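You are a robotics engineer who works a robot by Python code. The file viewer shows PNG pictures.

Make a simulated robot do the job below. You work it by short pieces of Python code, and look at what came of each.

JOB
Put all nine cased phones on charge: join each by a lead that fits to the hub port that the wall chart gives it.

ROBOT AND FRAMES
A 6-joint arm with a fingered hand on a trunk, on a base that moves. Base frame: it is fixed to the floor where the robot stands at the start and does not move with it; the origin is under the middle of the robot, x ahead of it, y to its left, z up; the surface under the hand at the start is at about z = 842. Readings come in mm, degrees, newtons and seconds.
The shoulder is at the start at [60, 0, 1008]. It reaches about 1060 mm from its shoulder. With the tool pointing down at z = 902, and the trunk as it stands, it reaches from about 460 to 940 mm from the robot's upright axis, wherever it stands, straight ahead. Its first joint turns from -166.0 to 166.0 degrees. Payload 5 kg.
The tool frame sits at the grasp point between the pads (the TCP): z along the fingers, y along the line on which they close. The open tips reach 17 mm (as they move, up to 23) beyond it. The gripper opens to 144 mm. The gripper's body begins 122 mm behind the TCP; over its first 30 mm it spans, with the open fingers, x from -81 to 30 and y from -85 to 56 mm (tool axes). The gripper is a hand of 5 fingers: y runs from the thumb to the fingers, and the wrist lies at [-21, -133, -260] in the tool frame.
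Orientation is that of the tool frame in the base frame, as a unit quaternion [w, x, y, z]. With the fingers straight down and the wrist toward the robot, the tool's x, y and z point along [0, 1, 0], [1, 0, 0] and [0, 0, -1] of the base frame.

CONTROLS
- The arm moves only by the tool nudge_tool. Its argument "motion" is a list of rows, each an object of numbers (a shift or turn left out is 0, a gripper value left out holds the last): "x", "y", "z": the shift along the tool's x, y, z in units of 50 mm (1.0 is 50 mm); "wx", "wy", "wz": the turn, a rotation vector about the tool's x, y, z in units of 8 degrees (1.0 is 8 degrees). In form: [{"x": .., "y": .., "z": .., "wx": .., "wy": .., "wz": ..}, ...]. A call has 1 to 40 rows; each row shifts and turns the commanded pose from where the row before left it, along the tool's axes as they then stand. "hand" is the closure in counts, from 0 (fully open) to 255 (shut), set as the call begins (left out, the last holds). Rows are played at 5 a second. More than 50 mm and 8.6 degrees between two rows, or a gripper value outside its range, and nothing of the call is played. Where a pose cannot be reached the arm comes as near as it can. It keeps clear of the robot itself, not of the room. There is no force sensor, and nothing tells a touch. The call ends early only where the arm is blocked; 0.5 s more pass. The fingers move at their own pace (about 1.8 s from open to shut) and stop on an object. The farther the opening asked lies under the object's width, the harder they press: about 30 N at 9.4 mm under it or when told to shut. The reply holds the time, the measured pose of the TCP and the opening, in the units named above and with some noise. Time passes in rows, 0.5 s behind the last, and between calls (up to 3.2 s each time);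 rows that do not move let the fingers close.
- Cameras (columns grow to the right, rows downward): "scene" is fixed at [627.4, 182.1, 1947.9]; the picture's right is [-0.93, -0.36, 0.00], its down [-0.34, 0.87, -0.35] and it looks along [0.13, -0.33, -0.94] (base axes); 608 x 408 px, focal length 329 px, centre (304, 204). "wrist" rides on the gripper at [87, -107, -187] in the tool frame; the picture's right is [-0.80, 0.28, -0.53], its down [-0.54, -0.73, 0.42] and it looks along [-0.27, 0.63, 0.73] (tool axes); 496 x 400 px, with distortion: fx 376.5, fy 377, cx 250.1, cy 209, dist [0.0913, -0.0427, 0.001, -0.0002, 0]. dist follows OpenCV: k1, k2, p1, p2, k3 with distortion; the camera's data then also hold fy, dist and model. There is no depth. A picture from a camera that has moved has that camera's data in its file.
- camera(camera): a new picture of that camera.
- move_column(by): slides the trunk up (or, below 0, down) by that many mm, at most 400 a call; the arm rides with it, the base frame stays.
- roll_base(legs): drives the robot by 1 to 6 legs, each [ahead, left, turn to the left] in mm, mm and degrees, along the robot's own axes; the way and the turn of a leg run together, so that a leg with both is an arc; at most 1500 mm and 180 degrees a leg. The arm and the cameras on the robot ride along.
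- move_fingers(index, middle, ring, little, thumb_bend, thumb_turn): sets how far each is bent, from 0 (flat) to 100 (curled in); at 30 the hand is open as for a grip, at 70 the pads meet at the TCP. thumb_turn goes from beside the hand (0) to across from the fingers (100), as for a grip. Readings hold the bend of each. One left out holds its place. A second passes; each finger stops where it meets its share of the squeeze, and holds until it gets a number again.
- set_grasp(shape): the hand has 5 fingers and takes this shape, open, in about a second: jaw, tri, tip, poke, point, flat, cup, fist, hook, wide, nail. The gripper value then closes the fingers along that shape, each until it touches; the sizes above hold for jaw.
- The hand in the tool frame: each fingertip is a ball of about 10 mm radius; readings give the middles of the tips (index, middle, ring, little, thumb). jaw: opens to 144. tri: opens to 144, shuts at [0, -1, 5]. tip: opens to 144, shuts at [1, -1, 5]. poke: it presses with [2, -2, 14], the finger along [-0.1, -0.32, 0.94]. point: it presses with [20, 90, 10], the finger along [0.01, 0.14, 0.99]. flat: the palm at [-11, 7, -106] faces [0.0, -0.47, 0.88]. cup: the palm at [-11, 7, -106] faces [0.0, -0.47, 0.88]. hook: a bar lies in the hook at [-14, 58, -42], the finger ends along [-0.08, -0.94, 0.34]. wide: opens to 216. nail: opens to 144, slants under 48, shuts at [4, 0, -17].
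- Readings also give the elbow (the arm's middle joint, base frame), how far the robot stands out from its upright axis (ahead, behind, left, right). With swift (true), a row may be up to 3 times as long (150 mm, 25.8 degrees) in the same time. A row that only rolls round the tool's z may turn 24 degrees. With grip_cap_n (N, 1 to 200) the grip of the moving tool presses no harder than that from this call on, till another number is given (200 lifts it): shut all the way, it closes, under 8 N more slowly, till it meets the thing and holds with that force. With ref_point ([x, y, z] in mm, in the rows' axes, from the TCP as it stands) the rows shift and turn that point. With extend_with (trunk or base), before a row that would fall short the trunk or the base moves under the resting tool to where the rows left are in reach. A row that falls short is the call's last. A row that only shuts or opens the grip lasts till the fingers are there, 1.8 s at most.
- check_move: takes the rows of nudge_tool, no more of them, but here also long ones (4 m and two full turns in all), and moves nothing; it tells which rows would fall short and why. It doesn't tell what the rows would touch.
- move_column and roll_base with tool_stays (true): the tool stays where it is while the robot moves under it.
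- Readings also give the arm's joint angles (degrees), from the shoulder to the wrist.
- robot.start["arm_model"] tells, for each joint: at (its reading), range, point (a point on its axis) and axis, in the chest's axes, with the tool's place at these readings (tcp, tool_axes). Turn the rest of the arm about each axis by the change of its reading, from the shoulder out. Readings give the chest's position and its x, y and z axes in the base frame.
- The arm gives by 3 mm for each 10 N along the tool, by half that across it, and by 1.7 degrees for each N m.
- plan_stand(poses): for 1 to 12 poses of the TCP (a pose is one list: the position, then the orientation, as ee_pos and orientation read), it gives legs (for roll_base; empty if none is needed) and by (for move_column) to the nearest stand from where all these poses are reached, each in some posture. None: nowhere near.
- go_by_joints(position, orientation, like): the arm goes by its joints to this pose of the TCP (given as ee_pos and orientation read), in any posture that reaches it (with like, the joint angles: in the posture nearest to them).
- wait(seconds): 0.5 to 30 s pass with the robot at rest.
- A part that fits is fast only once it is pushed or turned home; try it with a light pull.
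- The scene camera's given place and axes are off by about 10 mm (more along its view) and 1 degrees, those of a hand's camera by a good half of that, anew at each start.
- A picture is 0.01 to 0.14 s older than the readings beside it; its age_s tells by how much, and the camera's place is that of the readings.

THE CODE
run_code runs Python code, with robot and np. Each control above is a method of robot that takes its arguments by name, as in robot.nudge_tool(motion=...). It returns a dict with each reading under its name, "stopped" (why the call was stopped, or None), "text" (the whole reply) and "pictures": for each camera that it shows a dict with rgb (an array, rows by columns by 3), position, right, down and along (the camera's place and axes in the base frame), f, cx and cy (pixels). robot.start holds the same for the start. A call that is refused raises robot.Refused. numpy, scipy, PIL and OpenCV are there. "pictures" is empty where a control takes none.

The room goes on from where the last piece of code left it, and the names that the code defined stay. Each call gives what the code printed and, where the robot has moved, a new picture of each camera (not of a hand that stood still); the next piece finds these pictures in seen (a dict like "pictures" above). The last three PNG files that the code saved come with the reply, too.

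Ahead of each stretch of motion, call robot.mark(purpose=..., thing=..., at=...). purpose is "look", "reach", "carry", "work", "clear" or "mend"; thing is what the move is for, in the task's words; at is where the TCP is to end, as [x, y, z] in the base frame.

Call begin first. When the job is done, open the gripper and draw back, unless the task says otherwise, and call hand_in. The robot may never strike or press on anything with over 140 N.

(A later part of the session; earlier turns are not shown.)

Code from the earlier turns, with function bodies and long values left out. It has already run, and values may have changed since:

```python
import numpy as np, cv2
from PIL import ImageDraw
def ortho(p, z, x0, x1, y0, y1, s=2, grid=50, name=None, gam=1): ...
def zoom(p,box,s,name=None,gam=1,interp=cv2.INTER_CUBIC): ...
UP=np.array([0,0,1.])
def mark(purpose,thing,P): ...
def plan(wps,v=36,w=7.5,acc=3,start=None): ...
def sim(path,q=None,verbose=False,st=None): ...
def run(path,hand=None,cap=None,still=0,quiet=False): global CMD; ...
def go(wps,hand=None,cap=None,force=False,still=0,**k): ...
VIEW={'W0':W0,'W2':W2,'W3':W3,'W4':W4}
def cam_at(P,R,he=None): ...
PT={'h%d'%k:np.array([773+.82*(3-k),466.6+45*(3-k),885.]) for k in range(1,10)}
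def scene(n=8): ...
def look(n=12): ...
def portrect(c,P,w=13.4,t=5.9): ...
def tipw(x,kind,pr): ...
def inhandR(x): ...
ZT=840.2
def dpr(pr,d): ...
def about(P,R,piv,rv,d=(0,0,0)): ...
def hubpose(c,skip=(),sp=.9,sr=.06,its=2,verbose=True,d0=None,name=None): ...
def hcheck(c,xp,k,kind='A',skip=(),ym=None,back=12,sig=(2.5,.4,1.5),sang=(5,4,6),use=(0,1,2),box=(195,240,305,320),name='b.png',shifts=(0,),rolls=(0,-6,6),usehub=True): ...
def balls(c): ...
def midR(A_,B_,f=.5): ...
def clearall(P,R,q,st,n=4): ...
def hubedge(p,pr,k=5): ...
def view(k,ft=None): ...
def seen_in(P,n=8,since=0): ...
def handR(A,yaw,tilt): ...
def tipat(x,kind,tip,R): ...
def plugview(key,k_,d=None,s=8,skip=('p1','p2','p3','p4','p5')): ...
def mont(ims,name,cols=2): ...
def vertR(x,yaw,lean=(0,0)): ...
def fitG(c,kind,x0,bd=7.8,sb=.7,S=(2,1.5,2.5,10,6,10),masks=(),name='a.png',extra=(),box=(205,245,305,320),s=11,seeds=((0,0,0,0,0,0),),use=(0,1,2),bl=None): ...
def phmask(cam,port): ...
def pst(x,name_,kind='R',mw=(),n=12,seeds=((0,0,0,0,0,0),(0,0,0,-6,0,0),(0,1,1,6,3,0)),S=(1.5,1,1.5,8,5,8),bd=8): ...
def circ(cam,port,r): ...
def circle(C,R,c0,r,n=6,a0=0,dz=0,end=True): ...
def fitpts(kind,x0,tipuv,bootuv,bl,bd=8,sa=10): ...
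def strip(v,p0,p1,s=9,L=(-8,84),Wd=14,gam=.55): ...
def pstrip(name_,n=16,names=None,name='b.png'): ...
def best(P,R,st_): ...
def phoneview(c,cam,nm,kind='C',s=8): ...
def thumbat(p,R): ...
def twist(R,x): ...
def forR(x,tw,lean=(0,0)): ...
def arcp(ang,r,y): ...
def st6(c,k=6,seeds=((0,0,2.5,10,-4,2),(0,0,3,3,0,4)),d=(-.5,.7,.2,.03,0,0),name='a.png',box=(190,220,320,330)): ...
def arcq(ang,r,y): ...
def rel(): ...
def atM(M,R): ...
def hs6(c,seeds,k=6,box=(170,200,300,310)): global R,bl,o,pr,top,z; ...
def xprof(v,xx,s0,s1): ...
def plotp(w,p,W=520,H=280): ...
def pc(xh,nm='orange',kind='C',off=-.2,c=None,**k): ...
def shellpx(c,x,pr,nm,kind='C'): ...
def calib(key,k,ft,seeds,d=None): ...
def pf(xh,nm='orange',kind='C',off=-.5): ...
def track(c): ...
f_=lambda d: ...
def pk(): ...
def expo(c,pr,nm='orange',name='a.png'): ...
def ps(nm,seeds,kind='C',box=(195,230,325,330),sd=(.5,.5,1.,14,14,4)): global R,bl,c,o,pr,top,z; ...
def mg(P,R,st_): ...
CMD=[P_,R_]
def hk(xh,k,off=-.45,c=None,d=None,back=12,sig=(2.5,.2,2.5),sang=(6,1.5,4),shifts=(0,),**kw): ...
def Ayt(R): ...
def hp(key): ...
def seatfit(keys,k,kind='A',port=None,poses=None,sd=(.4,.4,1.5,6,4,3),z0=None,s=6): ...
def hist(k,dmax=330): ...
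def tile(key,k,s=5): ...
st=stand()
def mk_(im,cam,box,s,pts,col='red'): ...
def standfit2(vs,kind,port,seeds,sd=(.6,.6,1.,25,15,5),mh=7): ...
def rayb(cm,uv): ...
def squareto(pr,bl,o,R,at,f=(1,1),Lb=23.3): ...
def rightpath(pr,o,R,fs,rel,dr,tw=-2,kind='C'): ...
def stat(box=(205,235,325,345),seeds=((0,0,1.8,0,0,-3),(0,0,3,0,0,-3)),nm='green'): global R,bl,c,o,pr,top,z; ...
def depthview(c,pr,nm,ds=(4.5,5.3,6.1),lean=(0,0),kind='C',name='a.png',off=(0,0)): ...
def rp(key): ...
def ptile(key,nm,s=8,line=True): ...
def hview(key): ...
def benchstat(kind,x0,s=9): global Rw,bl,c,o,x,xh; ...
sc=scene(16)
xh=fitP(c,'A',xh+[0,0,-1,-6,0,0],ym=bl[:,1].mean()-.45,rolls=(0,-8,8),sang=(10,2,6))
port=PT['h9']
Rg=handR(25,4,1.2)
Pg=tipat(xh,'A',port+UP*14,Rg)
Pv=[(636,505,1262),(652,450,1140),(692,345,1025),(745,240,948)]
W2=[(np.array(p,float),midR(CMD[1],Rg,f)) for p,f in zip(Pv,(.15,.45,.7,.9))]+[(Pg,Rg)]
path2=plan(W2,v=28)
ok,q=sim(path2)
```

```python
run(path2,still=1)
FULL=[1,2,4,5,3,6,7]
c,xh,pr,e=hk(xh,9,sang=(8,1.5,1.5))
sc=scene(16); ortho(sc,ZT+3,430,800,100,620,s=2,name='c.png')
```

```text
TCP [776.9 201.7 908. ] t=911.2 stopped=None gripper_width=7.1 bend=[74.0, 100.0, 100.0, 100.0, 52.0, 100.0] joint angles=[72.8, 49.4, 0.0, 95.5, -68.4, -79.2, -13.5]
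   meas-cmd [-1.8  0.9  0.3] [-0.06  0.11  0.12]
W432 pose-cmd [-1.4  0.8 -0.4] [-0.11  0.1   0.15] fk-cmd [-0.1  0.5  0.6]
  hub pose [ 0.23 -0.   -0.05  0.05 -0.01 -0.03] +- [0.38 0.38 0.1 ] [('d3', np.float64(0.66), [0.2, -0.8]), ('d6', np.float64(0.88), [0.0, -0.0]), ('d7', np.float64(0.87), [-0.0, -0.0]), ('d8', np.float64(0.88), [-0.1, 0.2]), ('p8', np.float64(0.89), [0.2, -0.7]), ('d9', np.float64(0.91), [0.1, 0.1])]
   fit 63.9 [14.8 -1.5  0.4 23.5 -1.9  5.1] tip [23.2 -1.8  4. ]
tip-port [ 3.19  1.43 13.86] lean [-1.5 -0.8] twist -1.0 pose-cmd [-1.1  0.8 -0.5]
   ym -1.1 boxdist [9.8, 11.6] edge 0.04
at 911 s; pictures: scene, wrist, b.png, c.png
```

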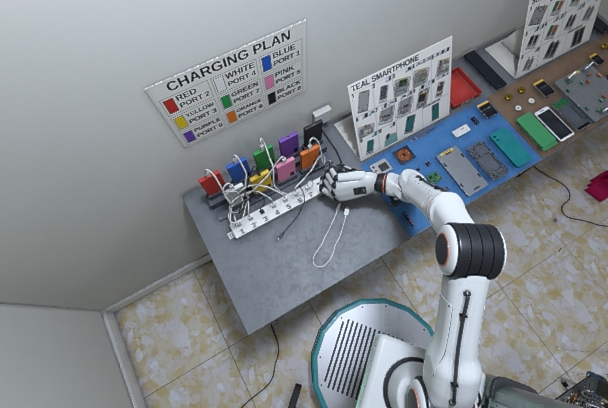

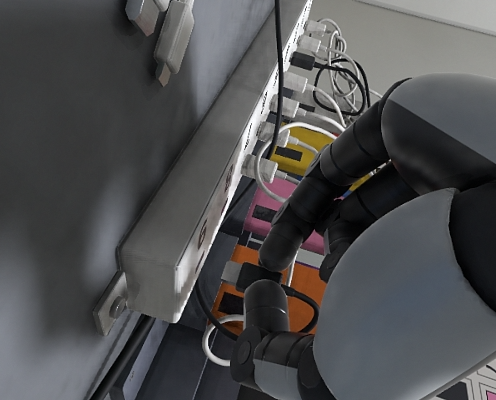

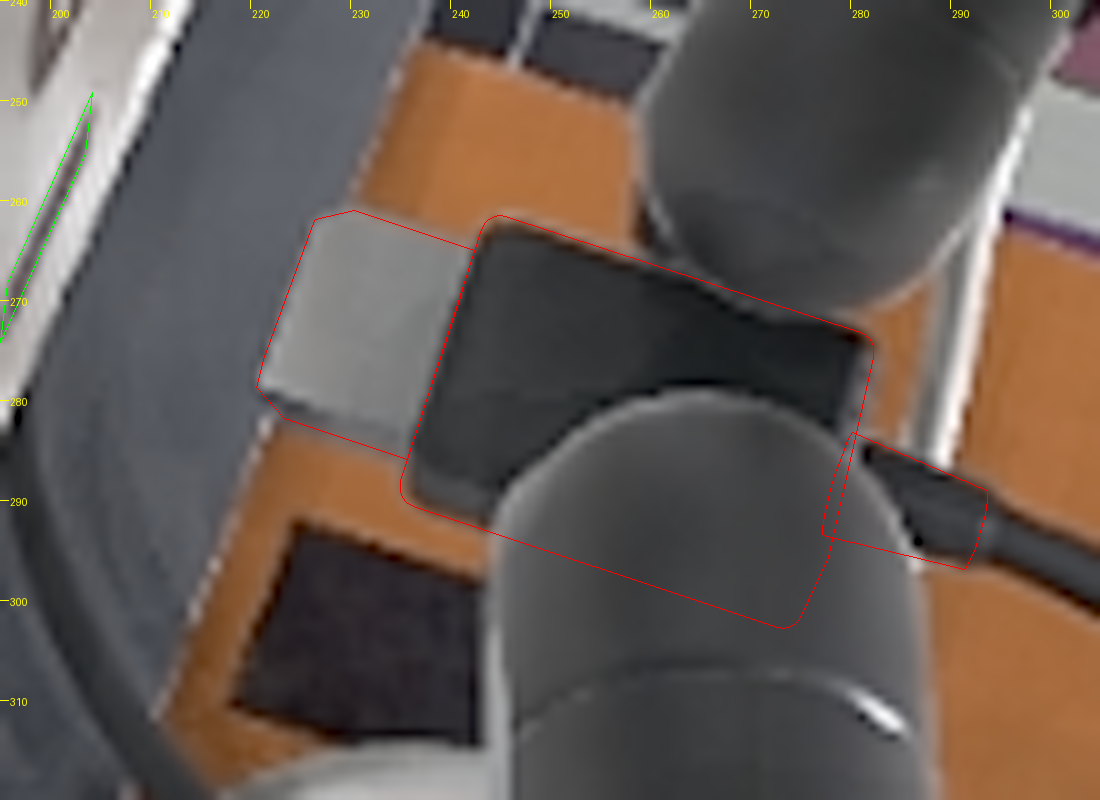

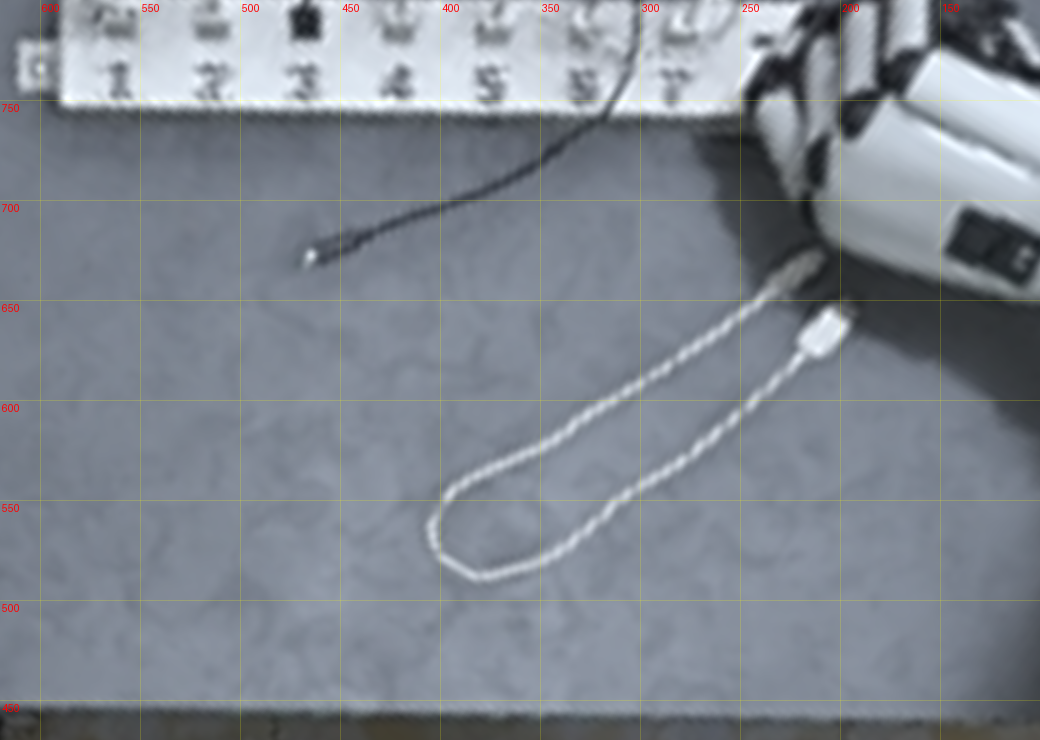

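```python
Rn=CMD[1]; Pn=CMD[0]+np.array([-.5,.3,3.0])-e
go([(Pn,Rn)],v=6,still=1)
c,xh,pr,e=hk(xh,9,sang=(6,1.5,1.5))
```

```text
sim: rows 4 err 0.0 jump 1 margin 52 q5 79..80 clear 24 ('cam', 'table') q [ 73.  51.   0.  95. -68. -80. -14.]
TCP [775.3 201.3 896.4] t=912.3 stopped=None gripper_width=7.1 bend=[74.0, 100.0, 100.0, 100.0, 52.0, 100.0] joint angles=[73.1, 50.5, 0.0, 95.4, -68.1, -79.5, -14.5]
   meas-cmd [ 0.3  1.5 -0.4] [-0.06  0.11  0.12]
W433 pose-cmd [0.2 1.  0.6] [-0.03  0.09  0.09] fk-cmd [0.5 0.4 1.5]
  hub pose [-0.23  0.28 -0.5  -0.   -0.   -0.01] +- [0.59 0.65 0.11] [('d6', np.float64(0.6), [0.2, -0.6]), ('d7', np.float64(0.77), [-0.1, 0.1]), ('d8', np.float64(0.84), [-0.0, 0.2]), ('p8', np.float64(0.75), [0.2, -0.8])]
   fit 52.8 [15.3 -2.  -0.7 21.4 -2.6  5.7] tip [23.8 -2.4  2.7]
tip-port [-0.8   0.17  3.66] lean [-3.6 -1.7] twist -1.4 pose-cmd [-0.   1.3  0.1]
   ym -1.5 boxdist [9.1, 11.1] edge 0.1
at 916 s; pictures: scene, wrist, b.png
```

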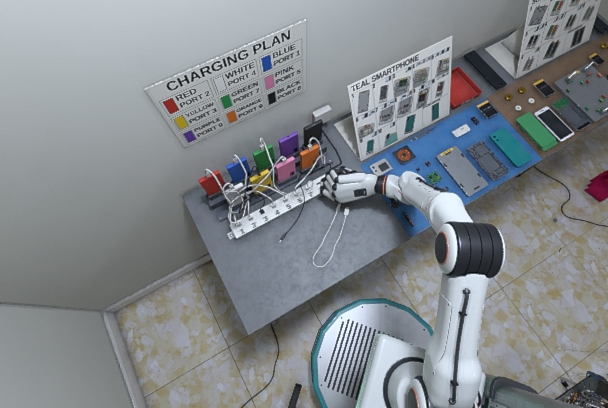

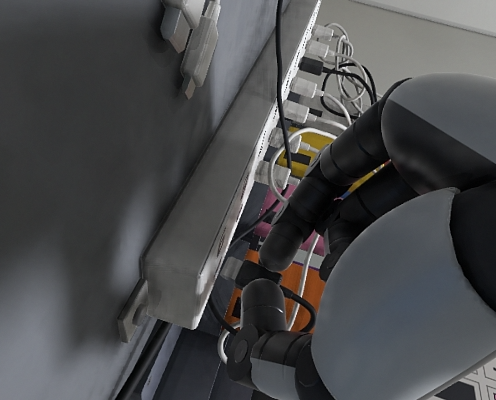

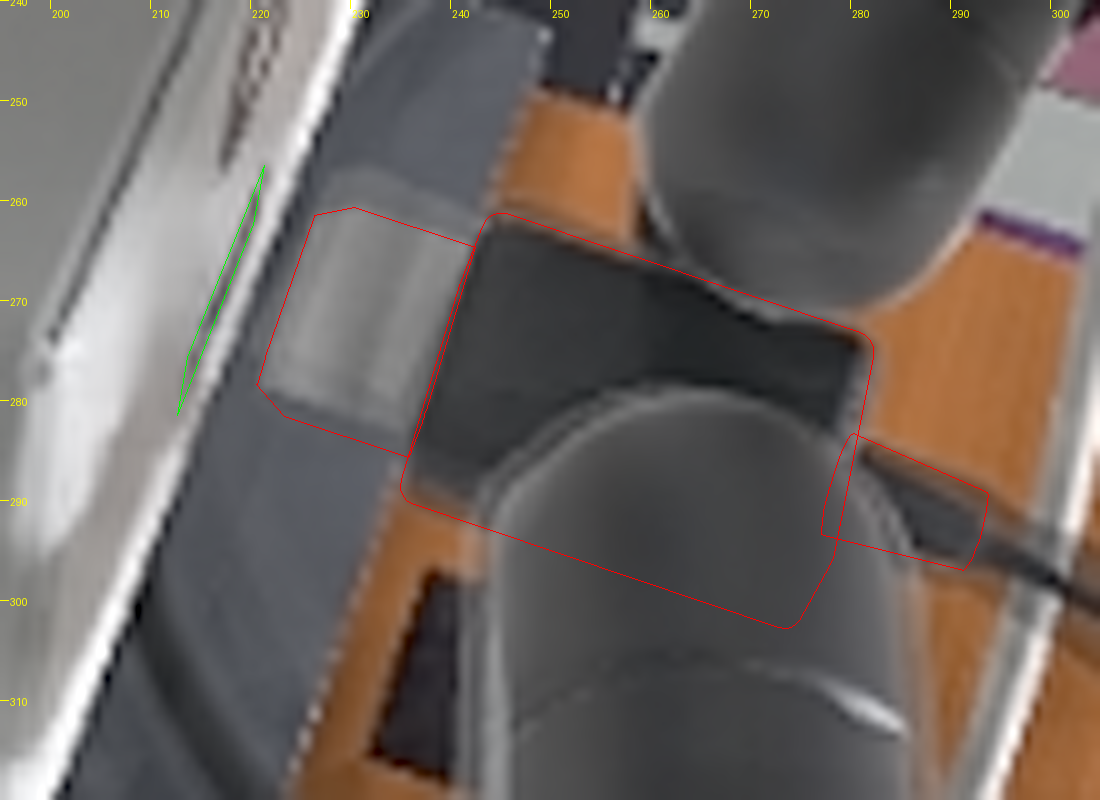

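```python
c,xh,pr,e=hk(xh,9,sang=(8,1.5,1.5)); print(balls(c).round(1))
```

```text
W434 pose-cmd [0.2 1.  0.6] [-0.03  0.09  0.09] fk-cmd [0.5 0.4 1.5]
  hub pose [-0.36  0.2  -0.48  0.   -0.   -0.  ] +- [0.61 0.65 0.12] [('d7', np.float64(0.76), [-0.0, -0.0]), ('d8', np.float64(0.83), [-0.0, 0.1]), ('p8', np.float64(0.71), [0.2, -0.9])]
   fit 55.8 [16.8 -2.1 -3.3 13.9 -0.8  4.8] tip [25.7 -2.3 -1.1]
tip-port [-5.14  0.    3.55] lean [-11.1  -0.3] twist -0.4 pose-cmd [-0.1  1.2  0.1]
   ym -2.0 boxdist [8.5, 10.5] edge 0.11
[[  3.8  12.5 -15.3]
 [  5.6 -16.7 -18. ]]
at 916 s; pictures: b.png
```

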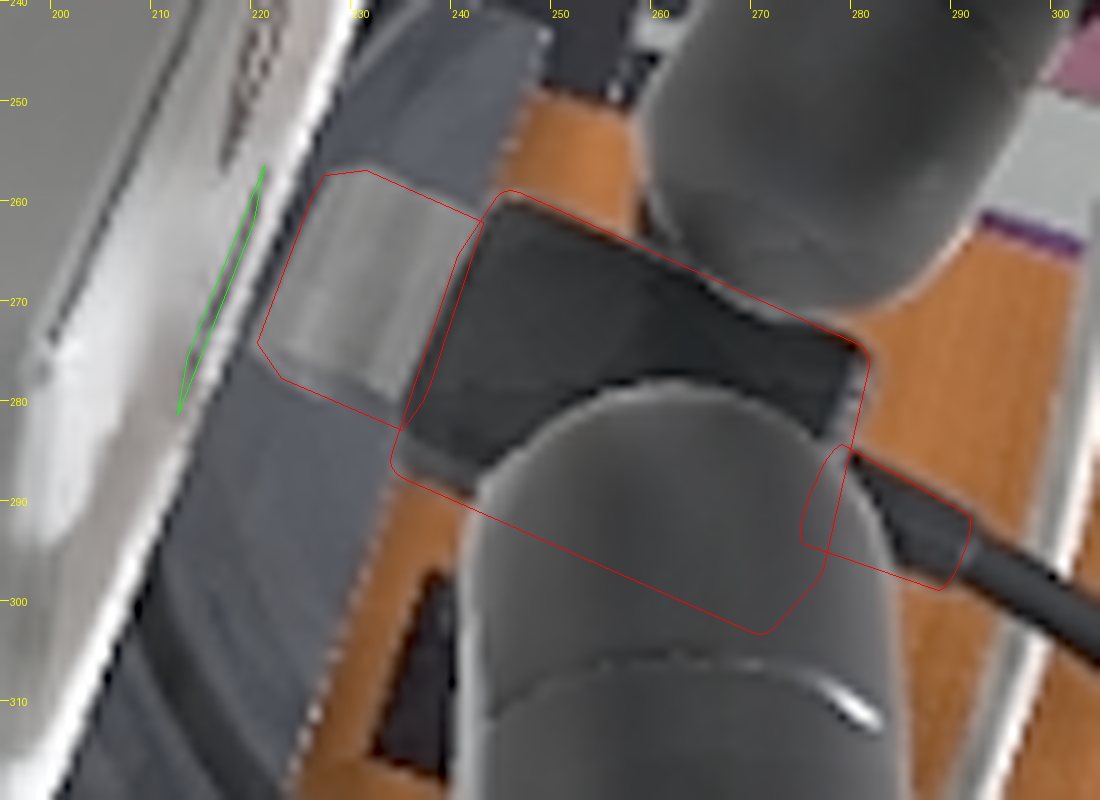

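```python
r=run([(CMD[0]+[.3,.1,-.8],Rn),(CMD[0]+[.5,.1,-1.6],Rn)])
c,xh,pr,e=hk(xh+[-.7,0,1.2,4,0,0],9,sang=(8,1.5,1.5)); print(balls(c).round(1))
```

```text
TCP [775.4 202.1 894.6] t=916.5 stopped=None gripper_width=8.0 bend=[74.0, 100.0, 100.0, 100.0, 52.0, 100.0] joint angles=[73.0, 50.7, 0.0, 95.3, -68.0, -79.4, -14.7]
   meas-cmd [-0.1  2.3 -0.6] [-0.06  0.11  0.12]
W435 pose-cmd [ 0.2  1.6 -0.4] [-0.08  0.12  0.09] fk-cmd [0.8 1.  1.6]
  hub pose [-0.54  0.4   0.71 -0.01 -0.    0.  ] +- [0.65 0.65 0.12] [('d7', np.float64(0.75), [-0.3, 0.9]), ('d8', np.float64(0.78), [-0.0, 0.0]), ('p8', np.float64(0.64), [0.2, -1.0])]
   fit 57.6 [17.1 -2.4 -3.9 15.5  0.   4.4] tip [25.9 -2.4 -1.4]
tip-port [-5.21  0.78  2.05] lean [-9.6  0.6] twist -0.2 pose-cmd [-0.3  2.   0.3]
   ym -2.3 boxdist [8.0, 8.8] edge 0.13
[[  4.9  12.3 -14.9]
 [  5.5 -16.4 -17.4]]
at 917 s; pictures: scene, wrist, b.png
```

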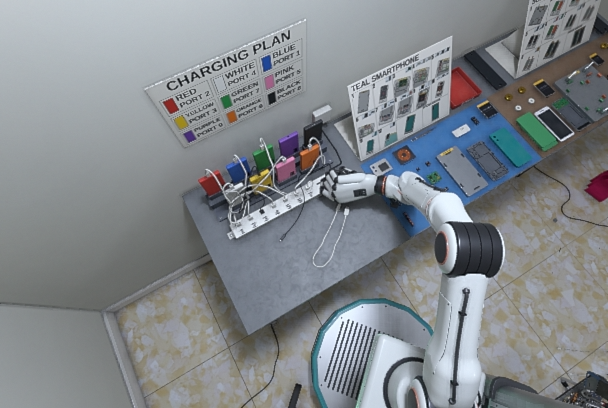

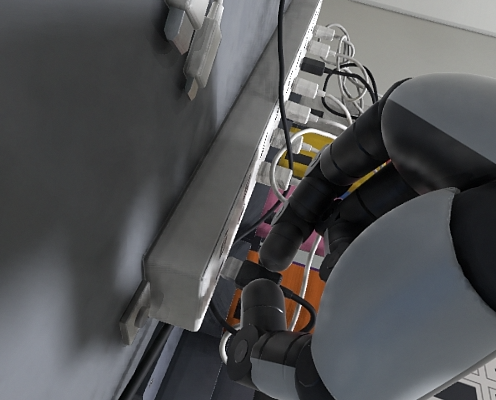

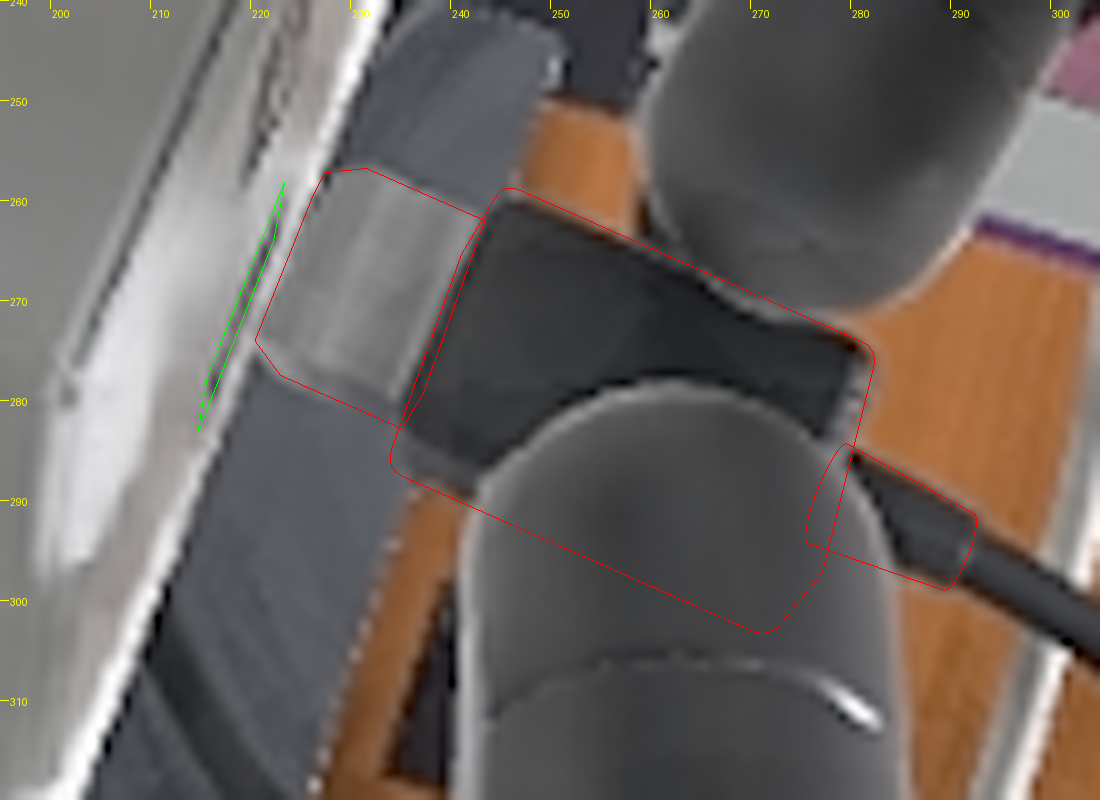

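```python
for x0 in (xh,xh+[-.5,1,1,4,4,0]):
    _,x2,pr,e=hk(x0,9,c=c,sang=(8,6,1.5),box=(205,245,300,310))
v=view('W432',ft=c['ft']); v['cmd']=c['cmd']; _=hk(np.array([14.8,-1.5,.4,23.5,-1.9,5]),9,c=v,sang=(8,6,1.5),name='a.png',box=(205,245,300,310))
```

```text
hub pose [-0.54  0.4   0.71 -0.01 -0.    0.  ] +- [0.65 0.65 0.12] [('d7', np.float64(0.75), [-0.3, 0.9]), ('d8', np.float64(0.78), [-0.0, 0.0]), ('p8', np.float64(0.64), [0.2, -1.0])]
   fit 58.2 [17.  -2.3 -3.8 16.2  0.4  4.1] tip [25.9 -2.2 -1.2]
tip-port [-4.98  0.93  2.  ] lean [-9.   1.1] twist 0.0 pose-cmd [-0.3  2.   0.3]
   ym -2.3 boxdist [8.0, 8.8] edge 0.13
  hub pose [-0.54  0.4   0.71 -0.01 -0.    0.  ] +- [0.65 0.65 0.12] [('d7', np.float64(0.75), [-0.3, 0.9]), ('d8', np.float64(0.78), [-0.0, 0.0]), ('p8', np.float64(0.64), [0.2, -1.0])]
   fit 57.9 [17.  -2.2 -3.4 17.2  1.   4.1] tip [25.8 -2.  -0.7]
tip-port [-4.52  1.18  1.92] lean [-8.   1.7] twist -0.1 pose-cmd [-0.3  2.   0.3]
   ym -2.3 boxdist [8.0, 8.8] edge 0.13
  hub pose [ 0.23 -0.   -0.05  0.05 -0.01 -0.03] +- [0.38 0.38 0.1 ] [('d3', np.float64(0.66), [0.2, -0.8]), ('d6', np.float64(0.88), [0.0, -0.0]), ('d7', np.float64(0.87), [-0.0, -0.0]), ('d8', np.float64(0.88), [-0.1, 0.2]), ('p8', np.float64(0.89), [0.2, -0.7]), ('d9', np.float64(0.91), [0.1, 0.1])]
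   fit 63.1 [15.4 -2.6 -1.3 24.8 -1.5  5. ] tip [23.7 -2.8  2.5]
tip-port [ 1.67  0.35 14.05] lean [-0.3 -0.4] twist -0.9 pose-cmd [ 2.   1.8 12. ]
   ym -2.3 boxdist [8.1, 8.8] edge 0.04
at 917 s; pictures: b.png, a.png
```

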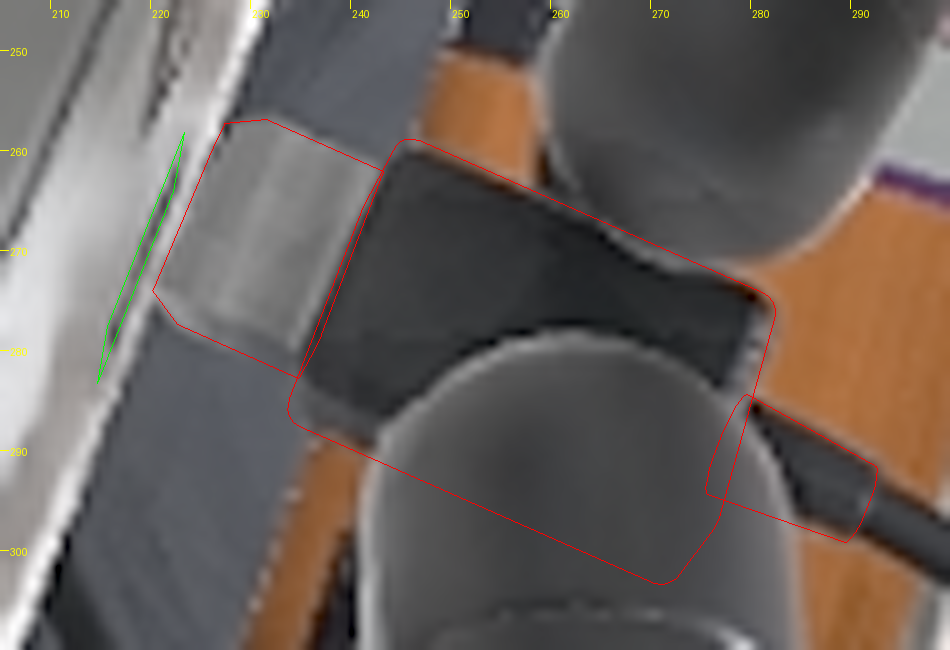

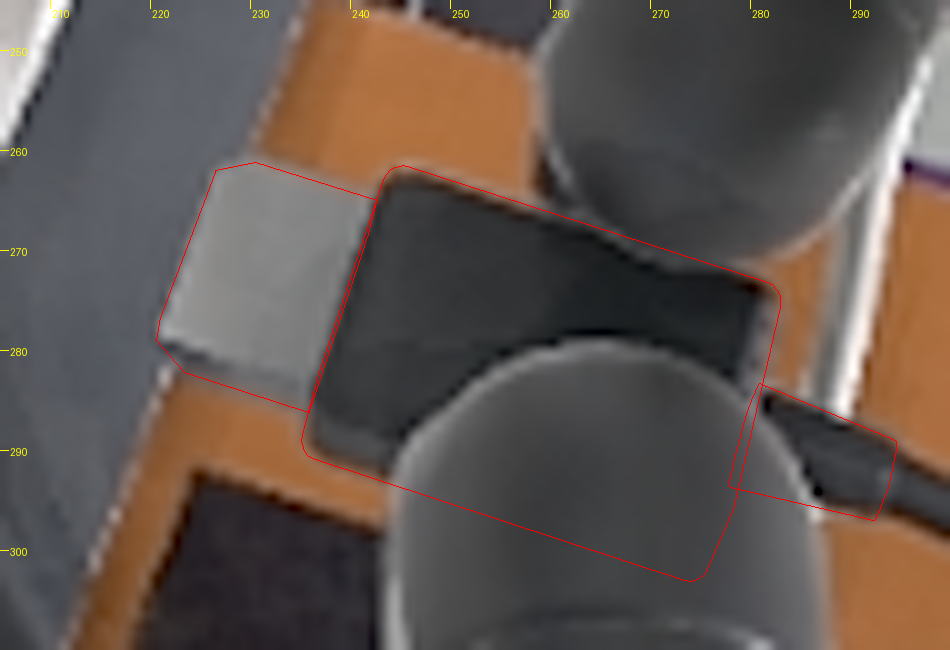

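```python
xh=x2; piv=tipw(xh,'A',CMD); g=about(CMD[0],CMD[1],piv,(.7,-1,0),(3.7,-1.4,0))
go([g],v=3,still=1); Rn=CMD[1]
c,xh,pr,e=hk(xh,9,sang=(8,3,1.5),box=(205,245,300,310)); print(balls(c).round(1))
```

```text
sim: rows 3 err 0.0 jump 1 margin 52 q5 80..81 clear 18 ('cam', 'table') q [ 73.  52.   0.  94. -67. -81. -15.]
TCP [778.9 199.  894.9] t=917.4 stopped=None gripper_width=8.0 bend=[74.0, 100.0, 100.0, 100.0, 52.0, 100.0] joint angles=[73.3, 51.8, 0.0, 94.3, -66.9, -80.9, -14.7]
   meas-cmd [ 0.1  0.8 -0.5] [-0.06  0.16  0.02]
W436 pose-cmd [-0.1 -0.1  0.1] [-0.05  0.04  0.04] fk-cmd [0.3 0.4 1. ]
  hub pose [-0.51  0.3  -0.33 -0.    0.    0.  ] +- [0.64 0.69 0.11] [('d7', np.float64(0.73), [-0.2, 0.5]), ('d8', np.float64(0.65), [0.0, -0.1])]
   fit 58.0 [16.8 -2.1 -2.2 21.5  1.4  4. ] tip [25.4 -1.8  1.2]
tip-port [ 0.78 -1.75  0.97] lean [-2.6  3.1] twist -0.0 pose-cmd [-0.6  0.2 -0.2]
   ym -2.4 boxdist [8.2, 8.9] edge 0.11
[[  4.8  12.4 -14.9]
 [  5.3 -16.7 -17.4]]
at 918 s; pictures: scene, wrist, b.png
```

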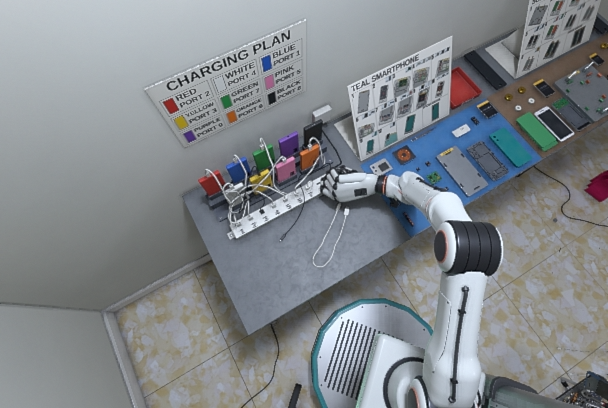

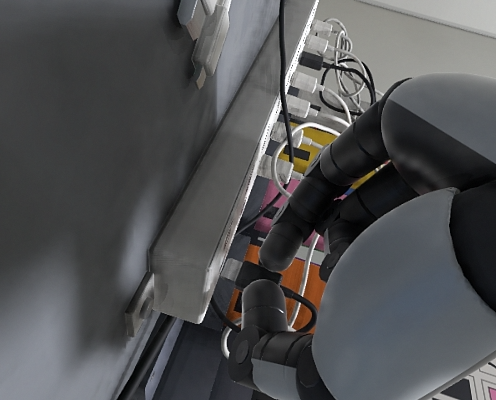

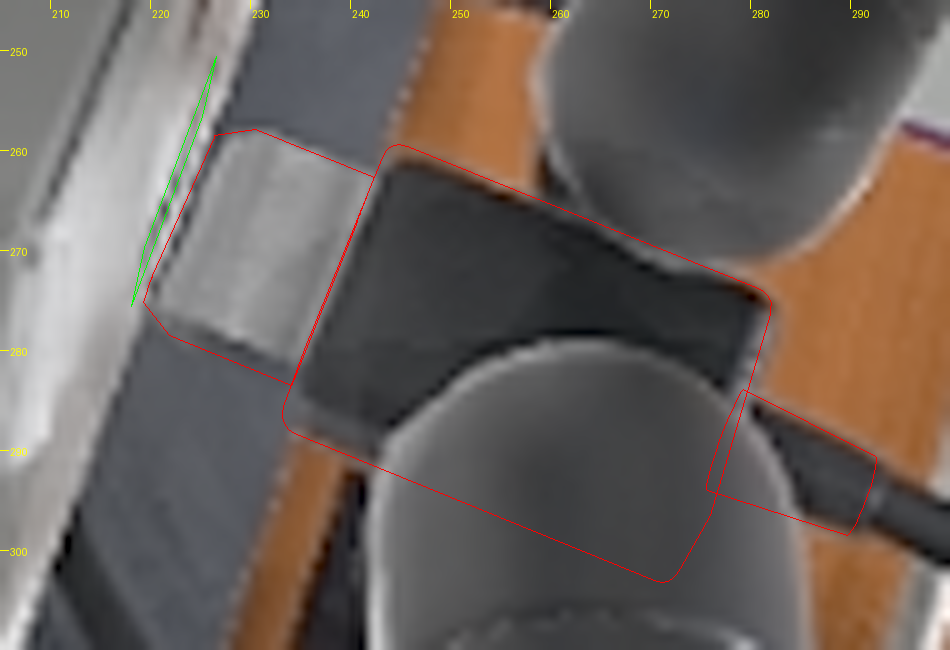

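```python
run([(CMD[0]+[-1.4,1.4,.2],Rn)],still=1)
c,xh,pr,e=hk(xh,9,sang=(8,3,1.5),box=(205,245,300,310)); print(balls(c).round(1))
```

```text
TCP [777.9 199.7 895.9] t=918.1 stopped=None gripper_width=8.0 bend=[74.0, 100.0, 100.0, 100.0, 52.0, 100.0] joint angles=[73.3, 51.5, 0.0, 94.7, -66.7, -80.9, -15.0]
   meas-cmd [0.5 0.2 0.3] [-0.12  0.03 -0.03]
W437 pose-cmd [ 0.6 -0.8  0.1] [-0.1   0.02  0.03] fk-cmd [ 1.  -0.5  2.4]
  hub pose [-0.74  0.77  0.43  0.    0.    0.  ] +- [0.7  0.71 0.12] [('d8', np.float64(0.73), [-0.1, 0.4])]
   fit 62.2 [16.  -2.3 -1.8 22.7  0.5  3.9] tip [24.5 -2.2  1.8]
tip-port [ 0.79 -0.9   2.46] lean [-1.4  2.2] twist 0.1 pose-cmd [-0.1 -0.   0.5]
   ym -2.4 boxdist [8.3, 8.2] edge 0.24
[[  4.9  12.3 -14.9]
 [  4.1 -16.2 -16.8]]
at 918 s; pictures: scene, wrist, b.png
```

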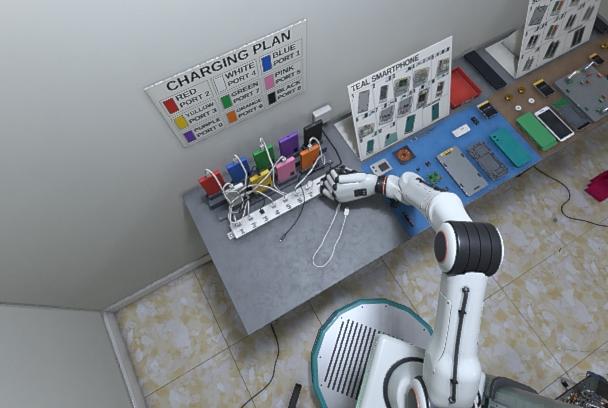

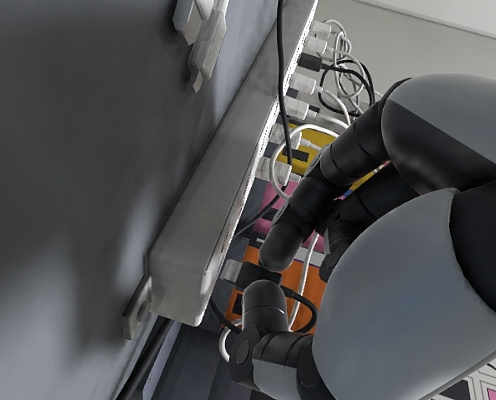

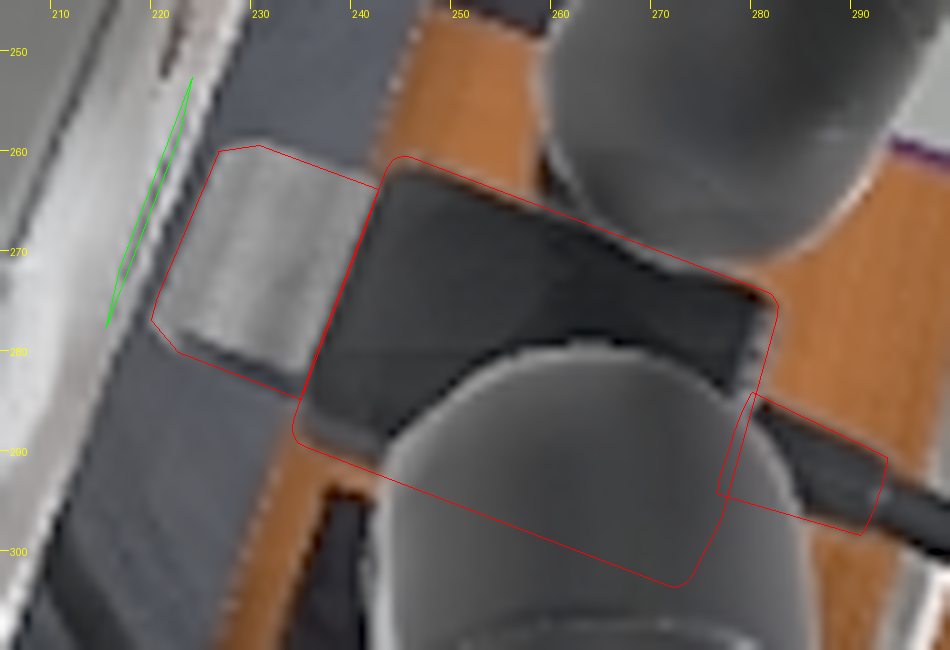

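```python
run([(CMD[0]+[-1.6,1.1,-.4],Rn),(CMD[0]+[-1.7,1.2,-1.5],Rn)],still=1)
c,xh,pr,e=hk(xh,9,sang=(8,3,1.5),box=(205,245,300,310)); print(balls(c).round(1))
```

```text
TCP [776.5 201.4 892.8] t=919.0 stopped=None gripper_width=8.0 bend=[74.0, 100.0, 100.0, 100.0, 52.0, 100.0] joint angles=[73.2, 51.6, 0.0, 95.2, -66.5, -80.8, -15.4]
   meas-cmd [ 0.8  0.7 -1.3] [-0.03  0.07  0.03]
W438 pose-cmd [ 0.7  0.5 -1.2] [-0.08  0.03  0.02] fk-cmd [0.4 1.  0.2]
  hub pose [-0.29  0.19 -1.1  -0.04 -0.    0.  ] +- [0.88 0.89 0.2 ] [('d2', np.float64(0.61), [-2.0, 7.7]), ('d7', np.float64(0.68), [0.1, 4.8]), ('p8', np.float64(0.7), [-5.9, 16.2])]
   fit 47.0 [16.1 -2.6 -2.1 19.7 -1.2  3.9] tip [24.7 -2.7  1. ]
tip-port [-1.2   0.38 -1.77] lean [-4.3  0.3] twist 0.3 pose-cmd [ 0.4  0.7 -2.3]
   ym -2.4 boxdist [8.5, 8.7] edge -1.6
[[  4.8  12.4 -14.9]
 [  4.1 -16.2 -16.8]]
at 919 s; pictures: scene, wrist, b.png
```

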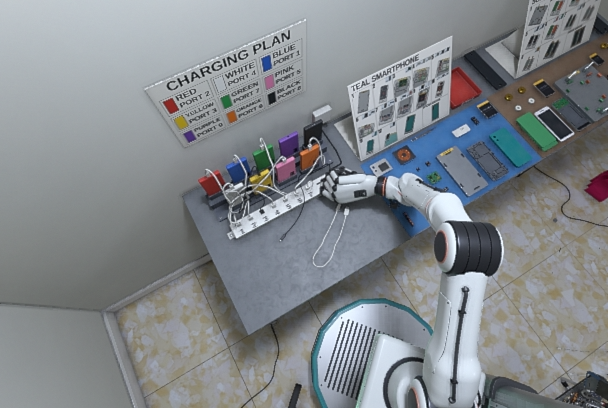

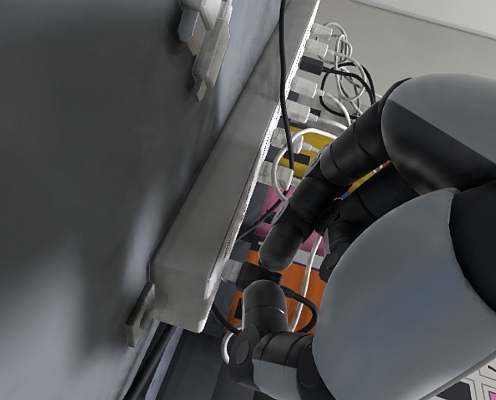

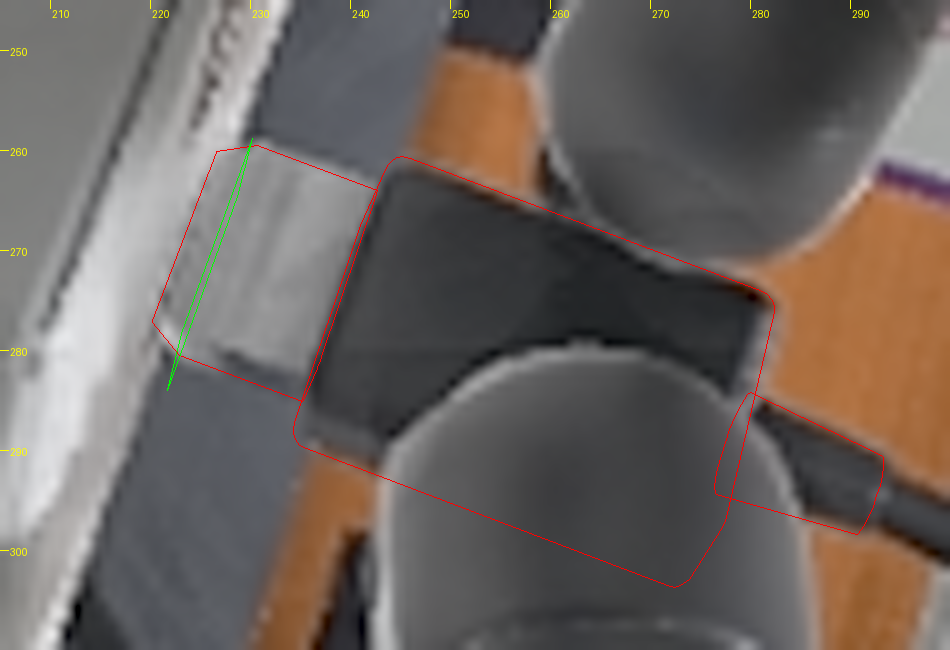

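```python
mark('work','hub plug into port 9',CMD[0]-UP*9)
P0=CMD[0]+[.3,-.5,0]
run([(P0-UP*z_,Rn) for z_ in (.5,1.7,2.9,4)],still=1)
def hdz(c,k,d0=(-.45,.4,0,0,0,0)):
    d=np.array(d0,float)
    for _ in range(2):
        d_,g=hubedge(c,dpr(c['pr'],d),k); d[2]-=np.median(d_[g>8])
    return d
c=look(16); d=hdz(c,9); print(d)
c,xh,pr,e=hk(xh,9,c=c,d=d,sang=(8,3,1.5),box=(205,245,300,310)); print(balls(c).round(1))
```

```text
TCP [775.5 199.6 889.3] t=920.4 stopped=None gripper_width=7.5 bend=[74.0, 100.0, 100.0, 100.0, 52.0, 100.0] joint angles=[73.3, 52.1, 0.0, 94.8, -66.5, -80.8, -15.6]
   meas-cmd [-0.5 -0.6 -0.8] [-0.03  0.07  0.03]
W439 pose-cmd [ 0.  -0.4 -0.7] [-0.07  0.    0.02] fk-cmd [ 0.6 -0.3  1. ]
[-0.45  0.4   1.14  0.    0.    0.  ]
   fit 25.9 [15.9 -1.6  1.7 23.6 -2.7  3.5] tip [24.3 -2.   5.4]
tip-port [ 2.51  0.2  -4.35] lean [-0.3 -0.9] twist 0.5 pose-cmd [-0.4 -0.   0.5]
   ym -1.0 boxdist [10.2, 12.5] edge -0.0
[[  4.1  13.8 -15.3]
 [  4.6 -16.3 -18.1]]
at 921 s; pictures: scene, wrist, b.png
```

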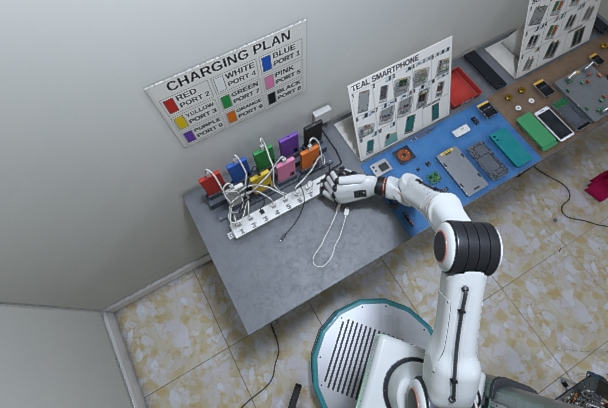

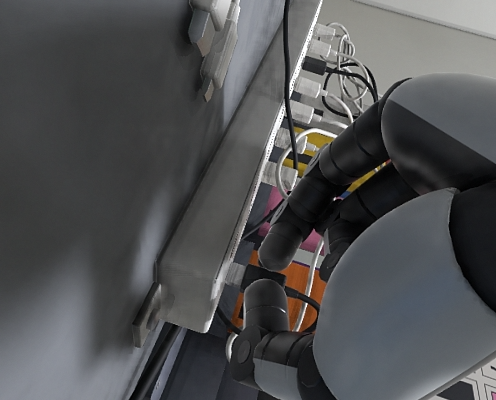

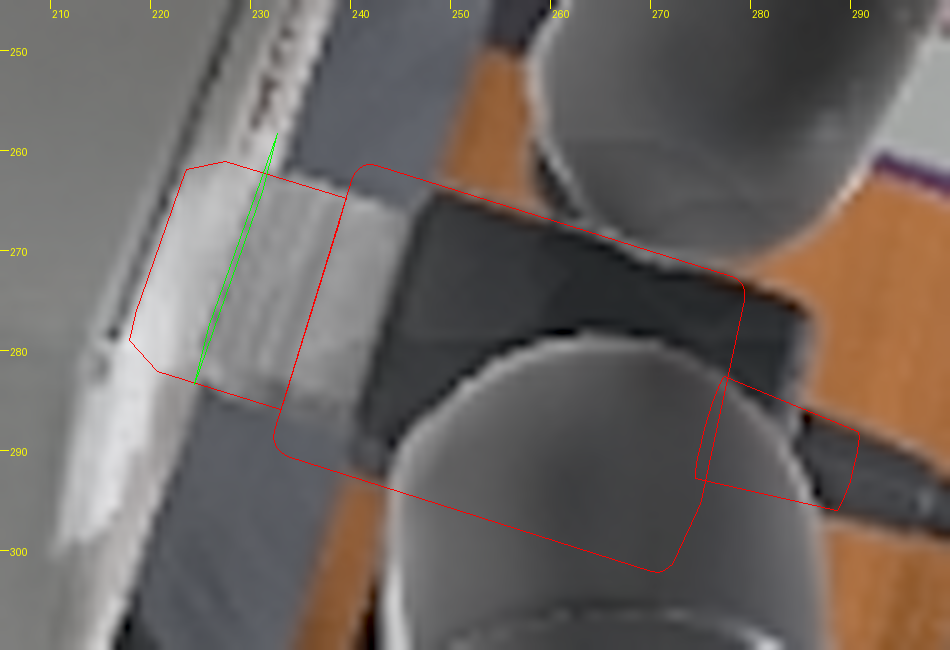

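```python
c,xh,pr,e=hk(xh+[-4,0,-1.7,0,0,0],9,c=c,d=d,sang=(8,3,1.5),box=(205,245,300,310),back=8)
# hub corner check
for key in ('W432','W437','W439'):
    v=view(key); print(key,hubpose(v,skip=tuple('p%d'%j for j in range(1,8)),verbose=False)[0]-v['pr'][0])
v=view('W432'); cm=cam_at(*hp('W432')); bx=np.array((90,180,260,350)); im=zoom(v,bx,6,gam=.7); dr=ImageDraw.Draw(im)
dr.line([tuple(p) for p in (np.array(portrect(cm,PT['h9'])[0])-bx[:2])*6],fill='red'); dr.line([tuple(p) for p in (np.array(portrect(cm,PT['h8'])[0])-bx[:2])*6],fill='red'); im.save('a.png')
```

```text
fit 61.3 [12.2 -1.4  0.2 22.7 -2.9  2.4] tip [20.6 -1.9  3.8]
tip-port [2.03 0.61 0.79] lean [-1.3 -1.2] twist 1.7 pose-cmd [-0.9  0.4  1.6]
   ym -1.0 boxdist [10.3, 12.8] edge 0.14
W432 [ 0.25  0.01 -0.08]
W437 [-0.74  0.77  0.43]
W439 [-0.49  0.28 -1.01]
at 921 s; pictures: b.png, a.png
```

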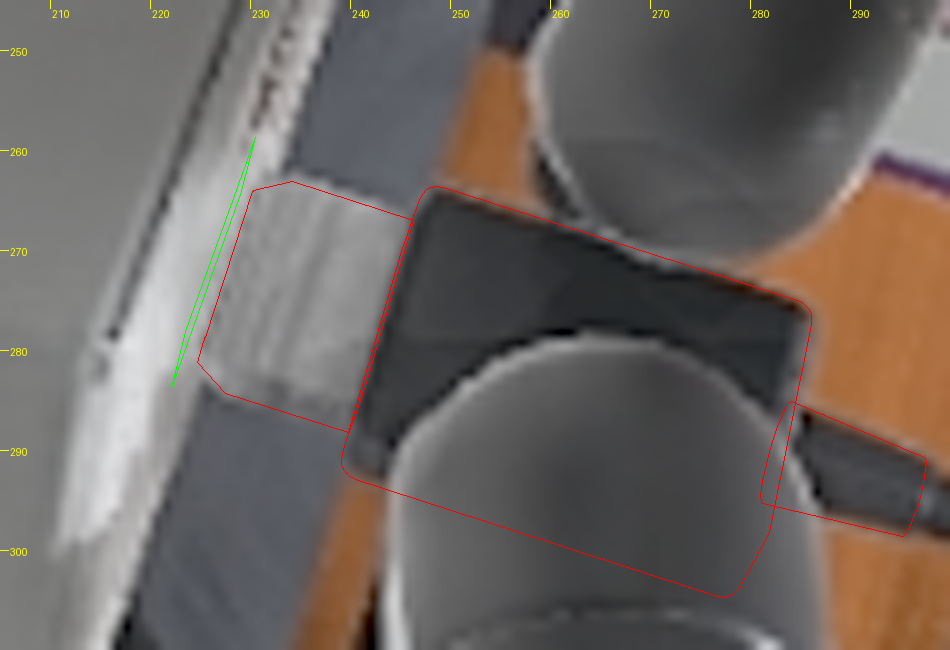

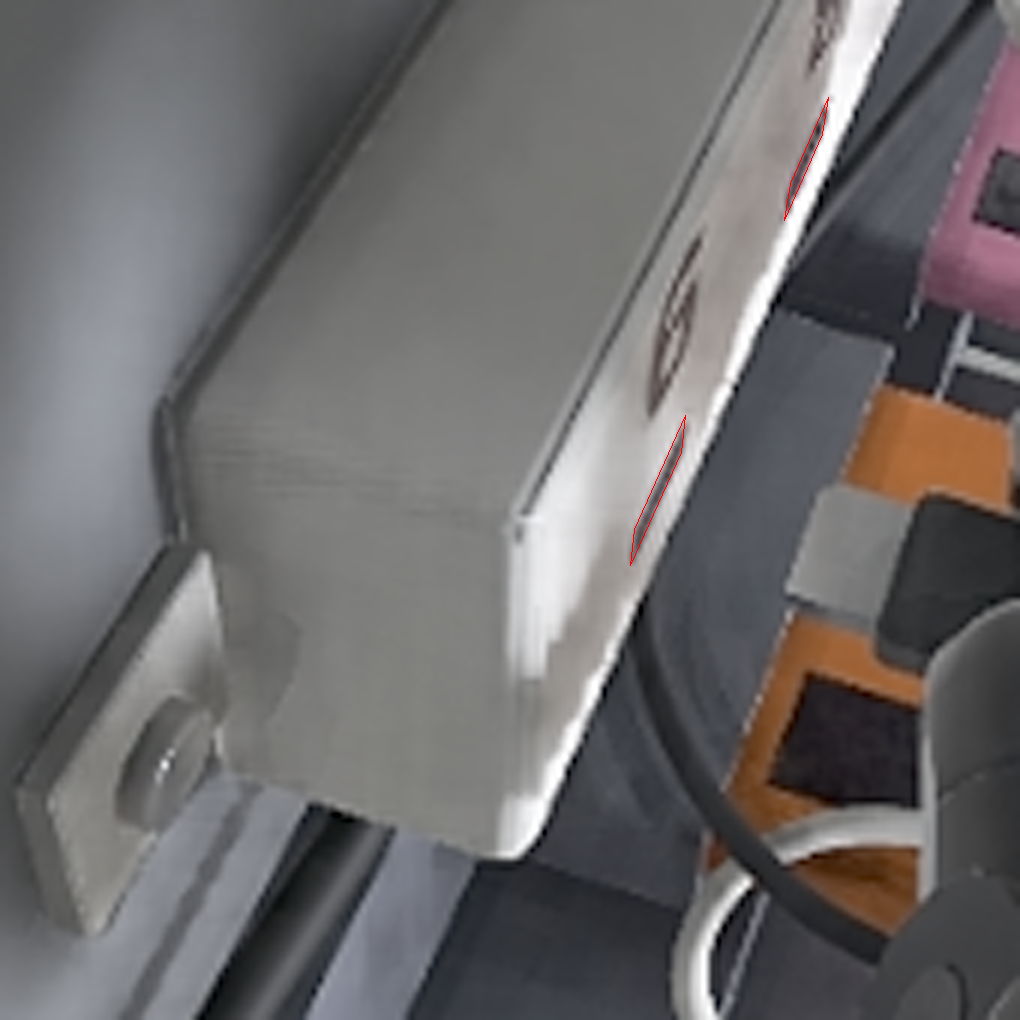

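```python
def hk2(xh,k,ym,back=8,box=(205,245,300,310),sang=(8,3,1.5),d0=(-.3,.3,0,0,0,0)):
    c=look(16); d=hdz(c,k,d0); c2=dict(c); c2['pr']=dpr(c['pr'],d)
    x,pr,e=hcheck(c2,xh,k,ym=ym,back=back,sig=(2.5,.2,2.5),sang=sang,shifts=(0,-3),rolls=(0,),usehub=False,box=box); print('   dz %.2f'%d[2],balls(c).round(1).tolist()); return c,x,pr,e
Pb=CMD[0].copy()
run([(Pb+d_,Rn) for d_ in ((0,0,1.8),(-.8,.5,2.8),(-1.6,.9,2.8))],still=1)
c,xh,pr,e=hk2(xh,9,-1.9)
```

```text
TCP [773.8 202.4 893.4] t=921.6 stopped=None gripper_width=7.3 bend=[74.0, 100.0, 100.0, 100.0, 52.0, 100.0] joint angles=[73.3, 51.4, 0.0, 95.5, -66.4, -80.9, -15.7]
   meas-cmd [-0.6  1.3  0.5] [-0.03  0.07  0.03]
W440 pose-cmd [-0.   0.7  0.4] [-0.01  0.02  0.04] fk-cmd [0.6 0.2 2.5]
   fit 65.5 [13.1 -2.1 -1.6 19.1 -1.6  1.5] tip [21.8 -2.4  1.4]
tip-port [-1.67  1.51  2.21] lean [-4.9 -0. ] twist 2.7 pose-cmd [-0.3  1.   0.3]
   dz -0.08 [[3.6, 13.6, -15.3], [4.4, -17.2, -17.4]]
at 922 s; pictures: scene, wrist, b.png
```

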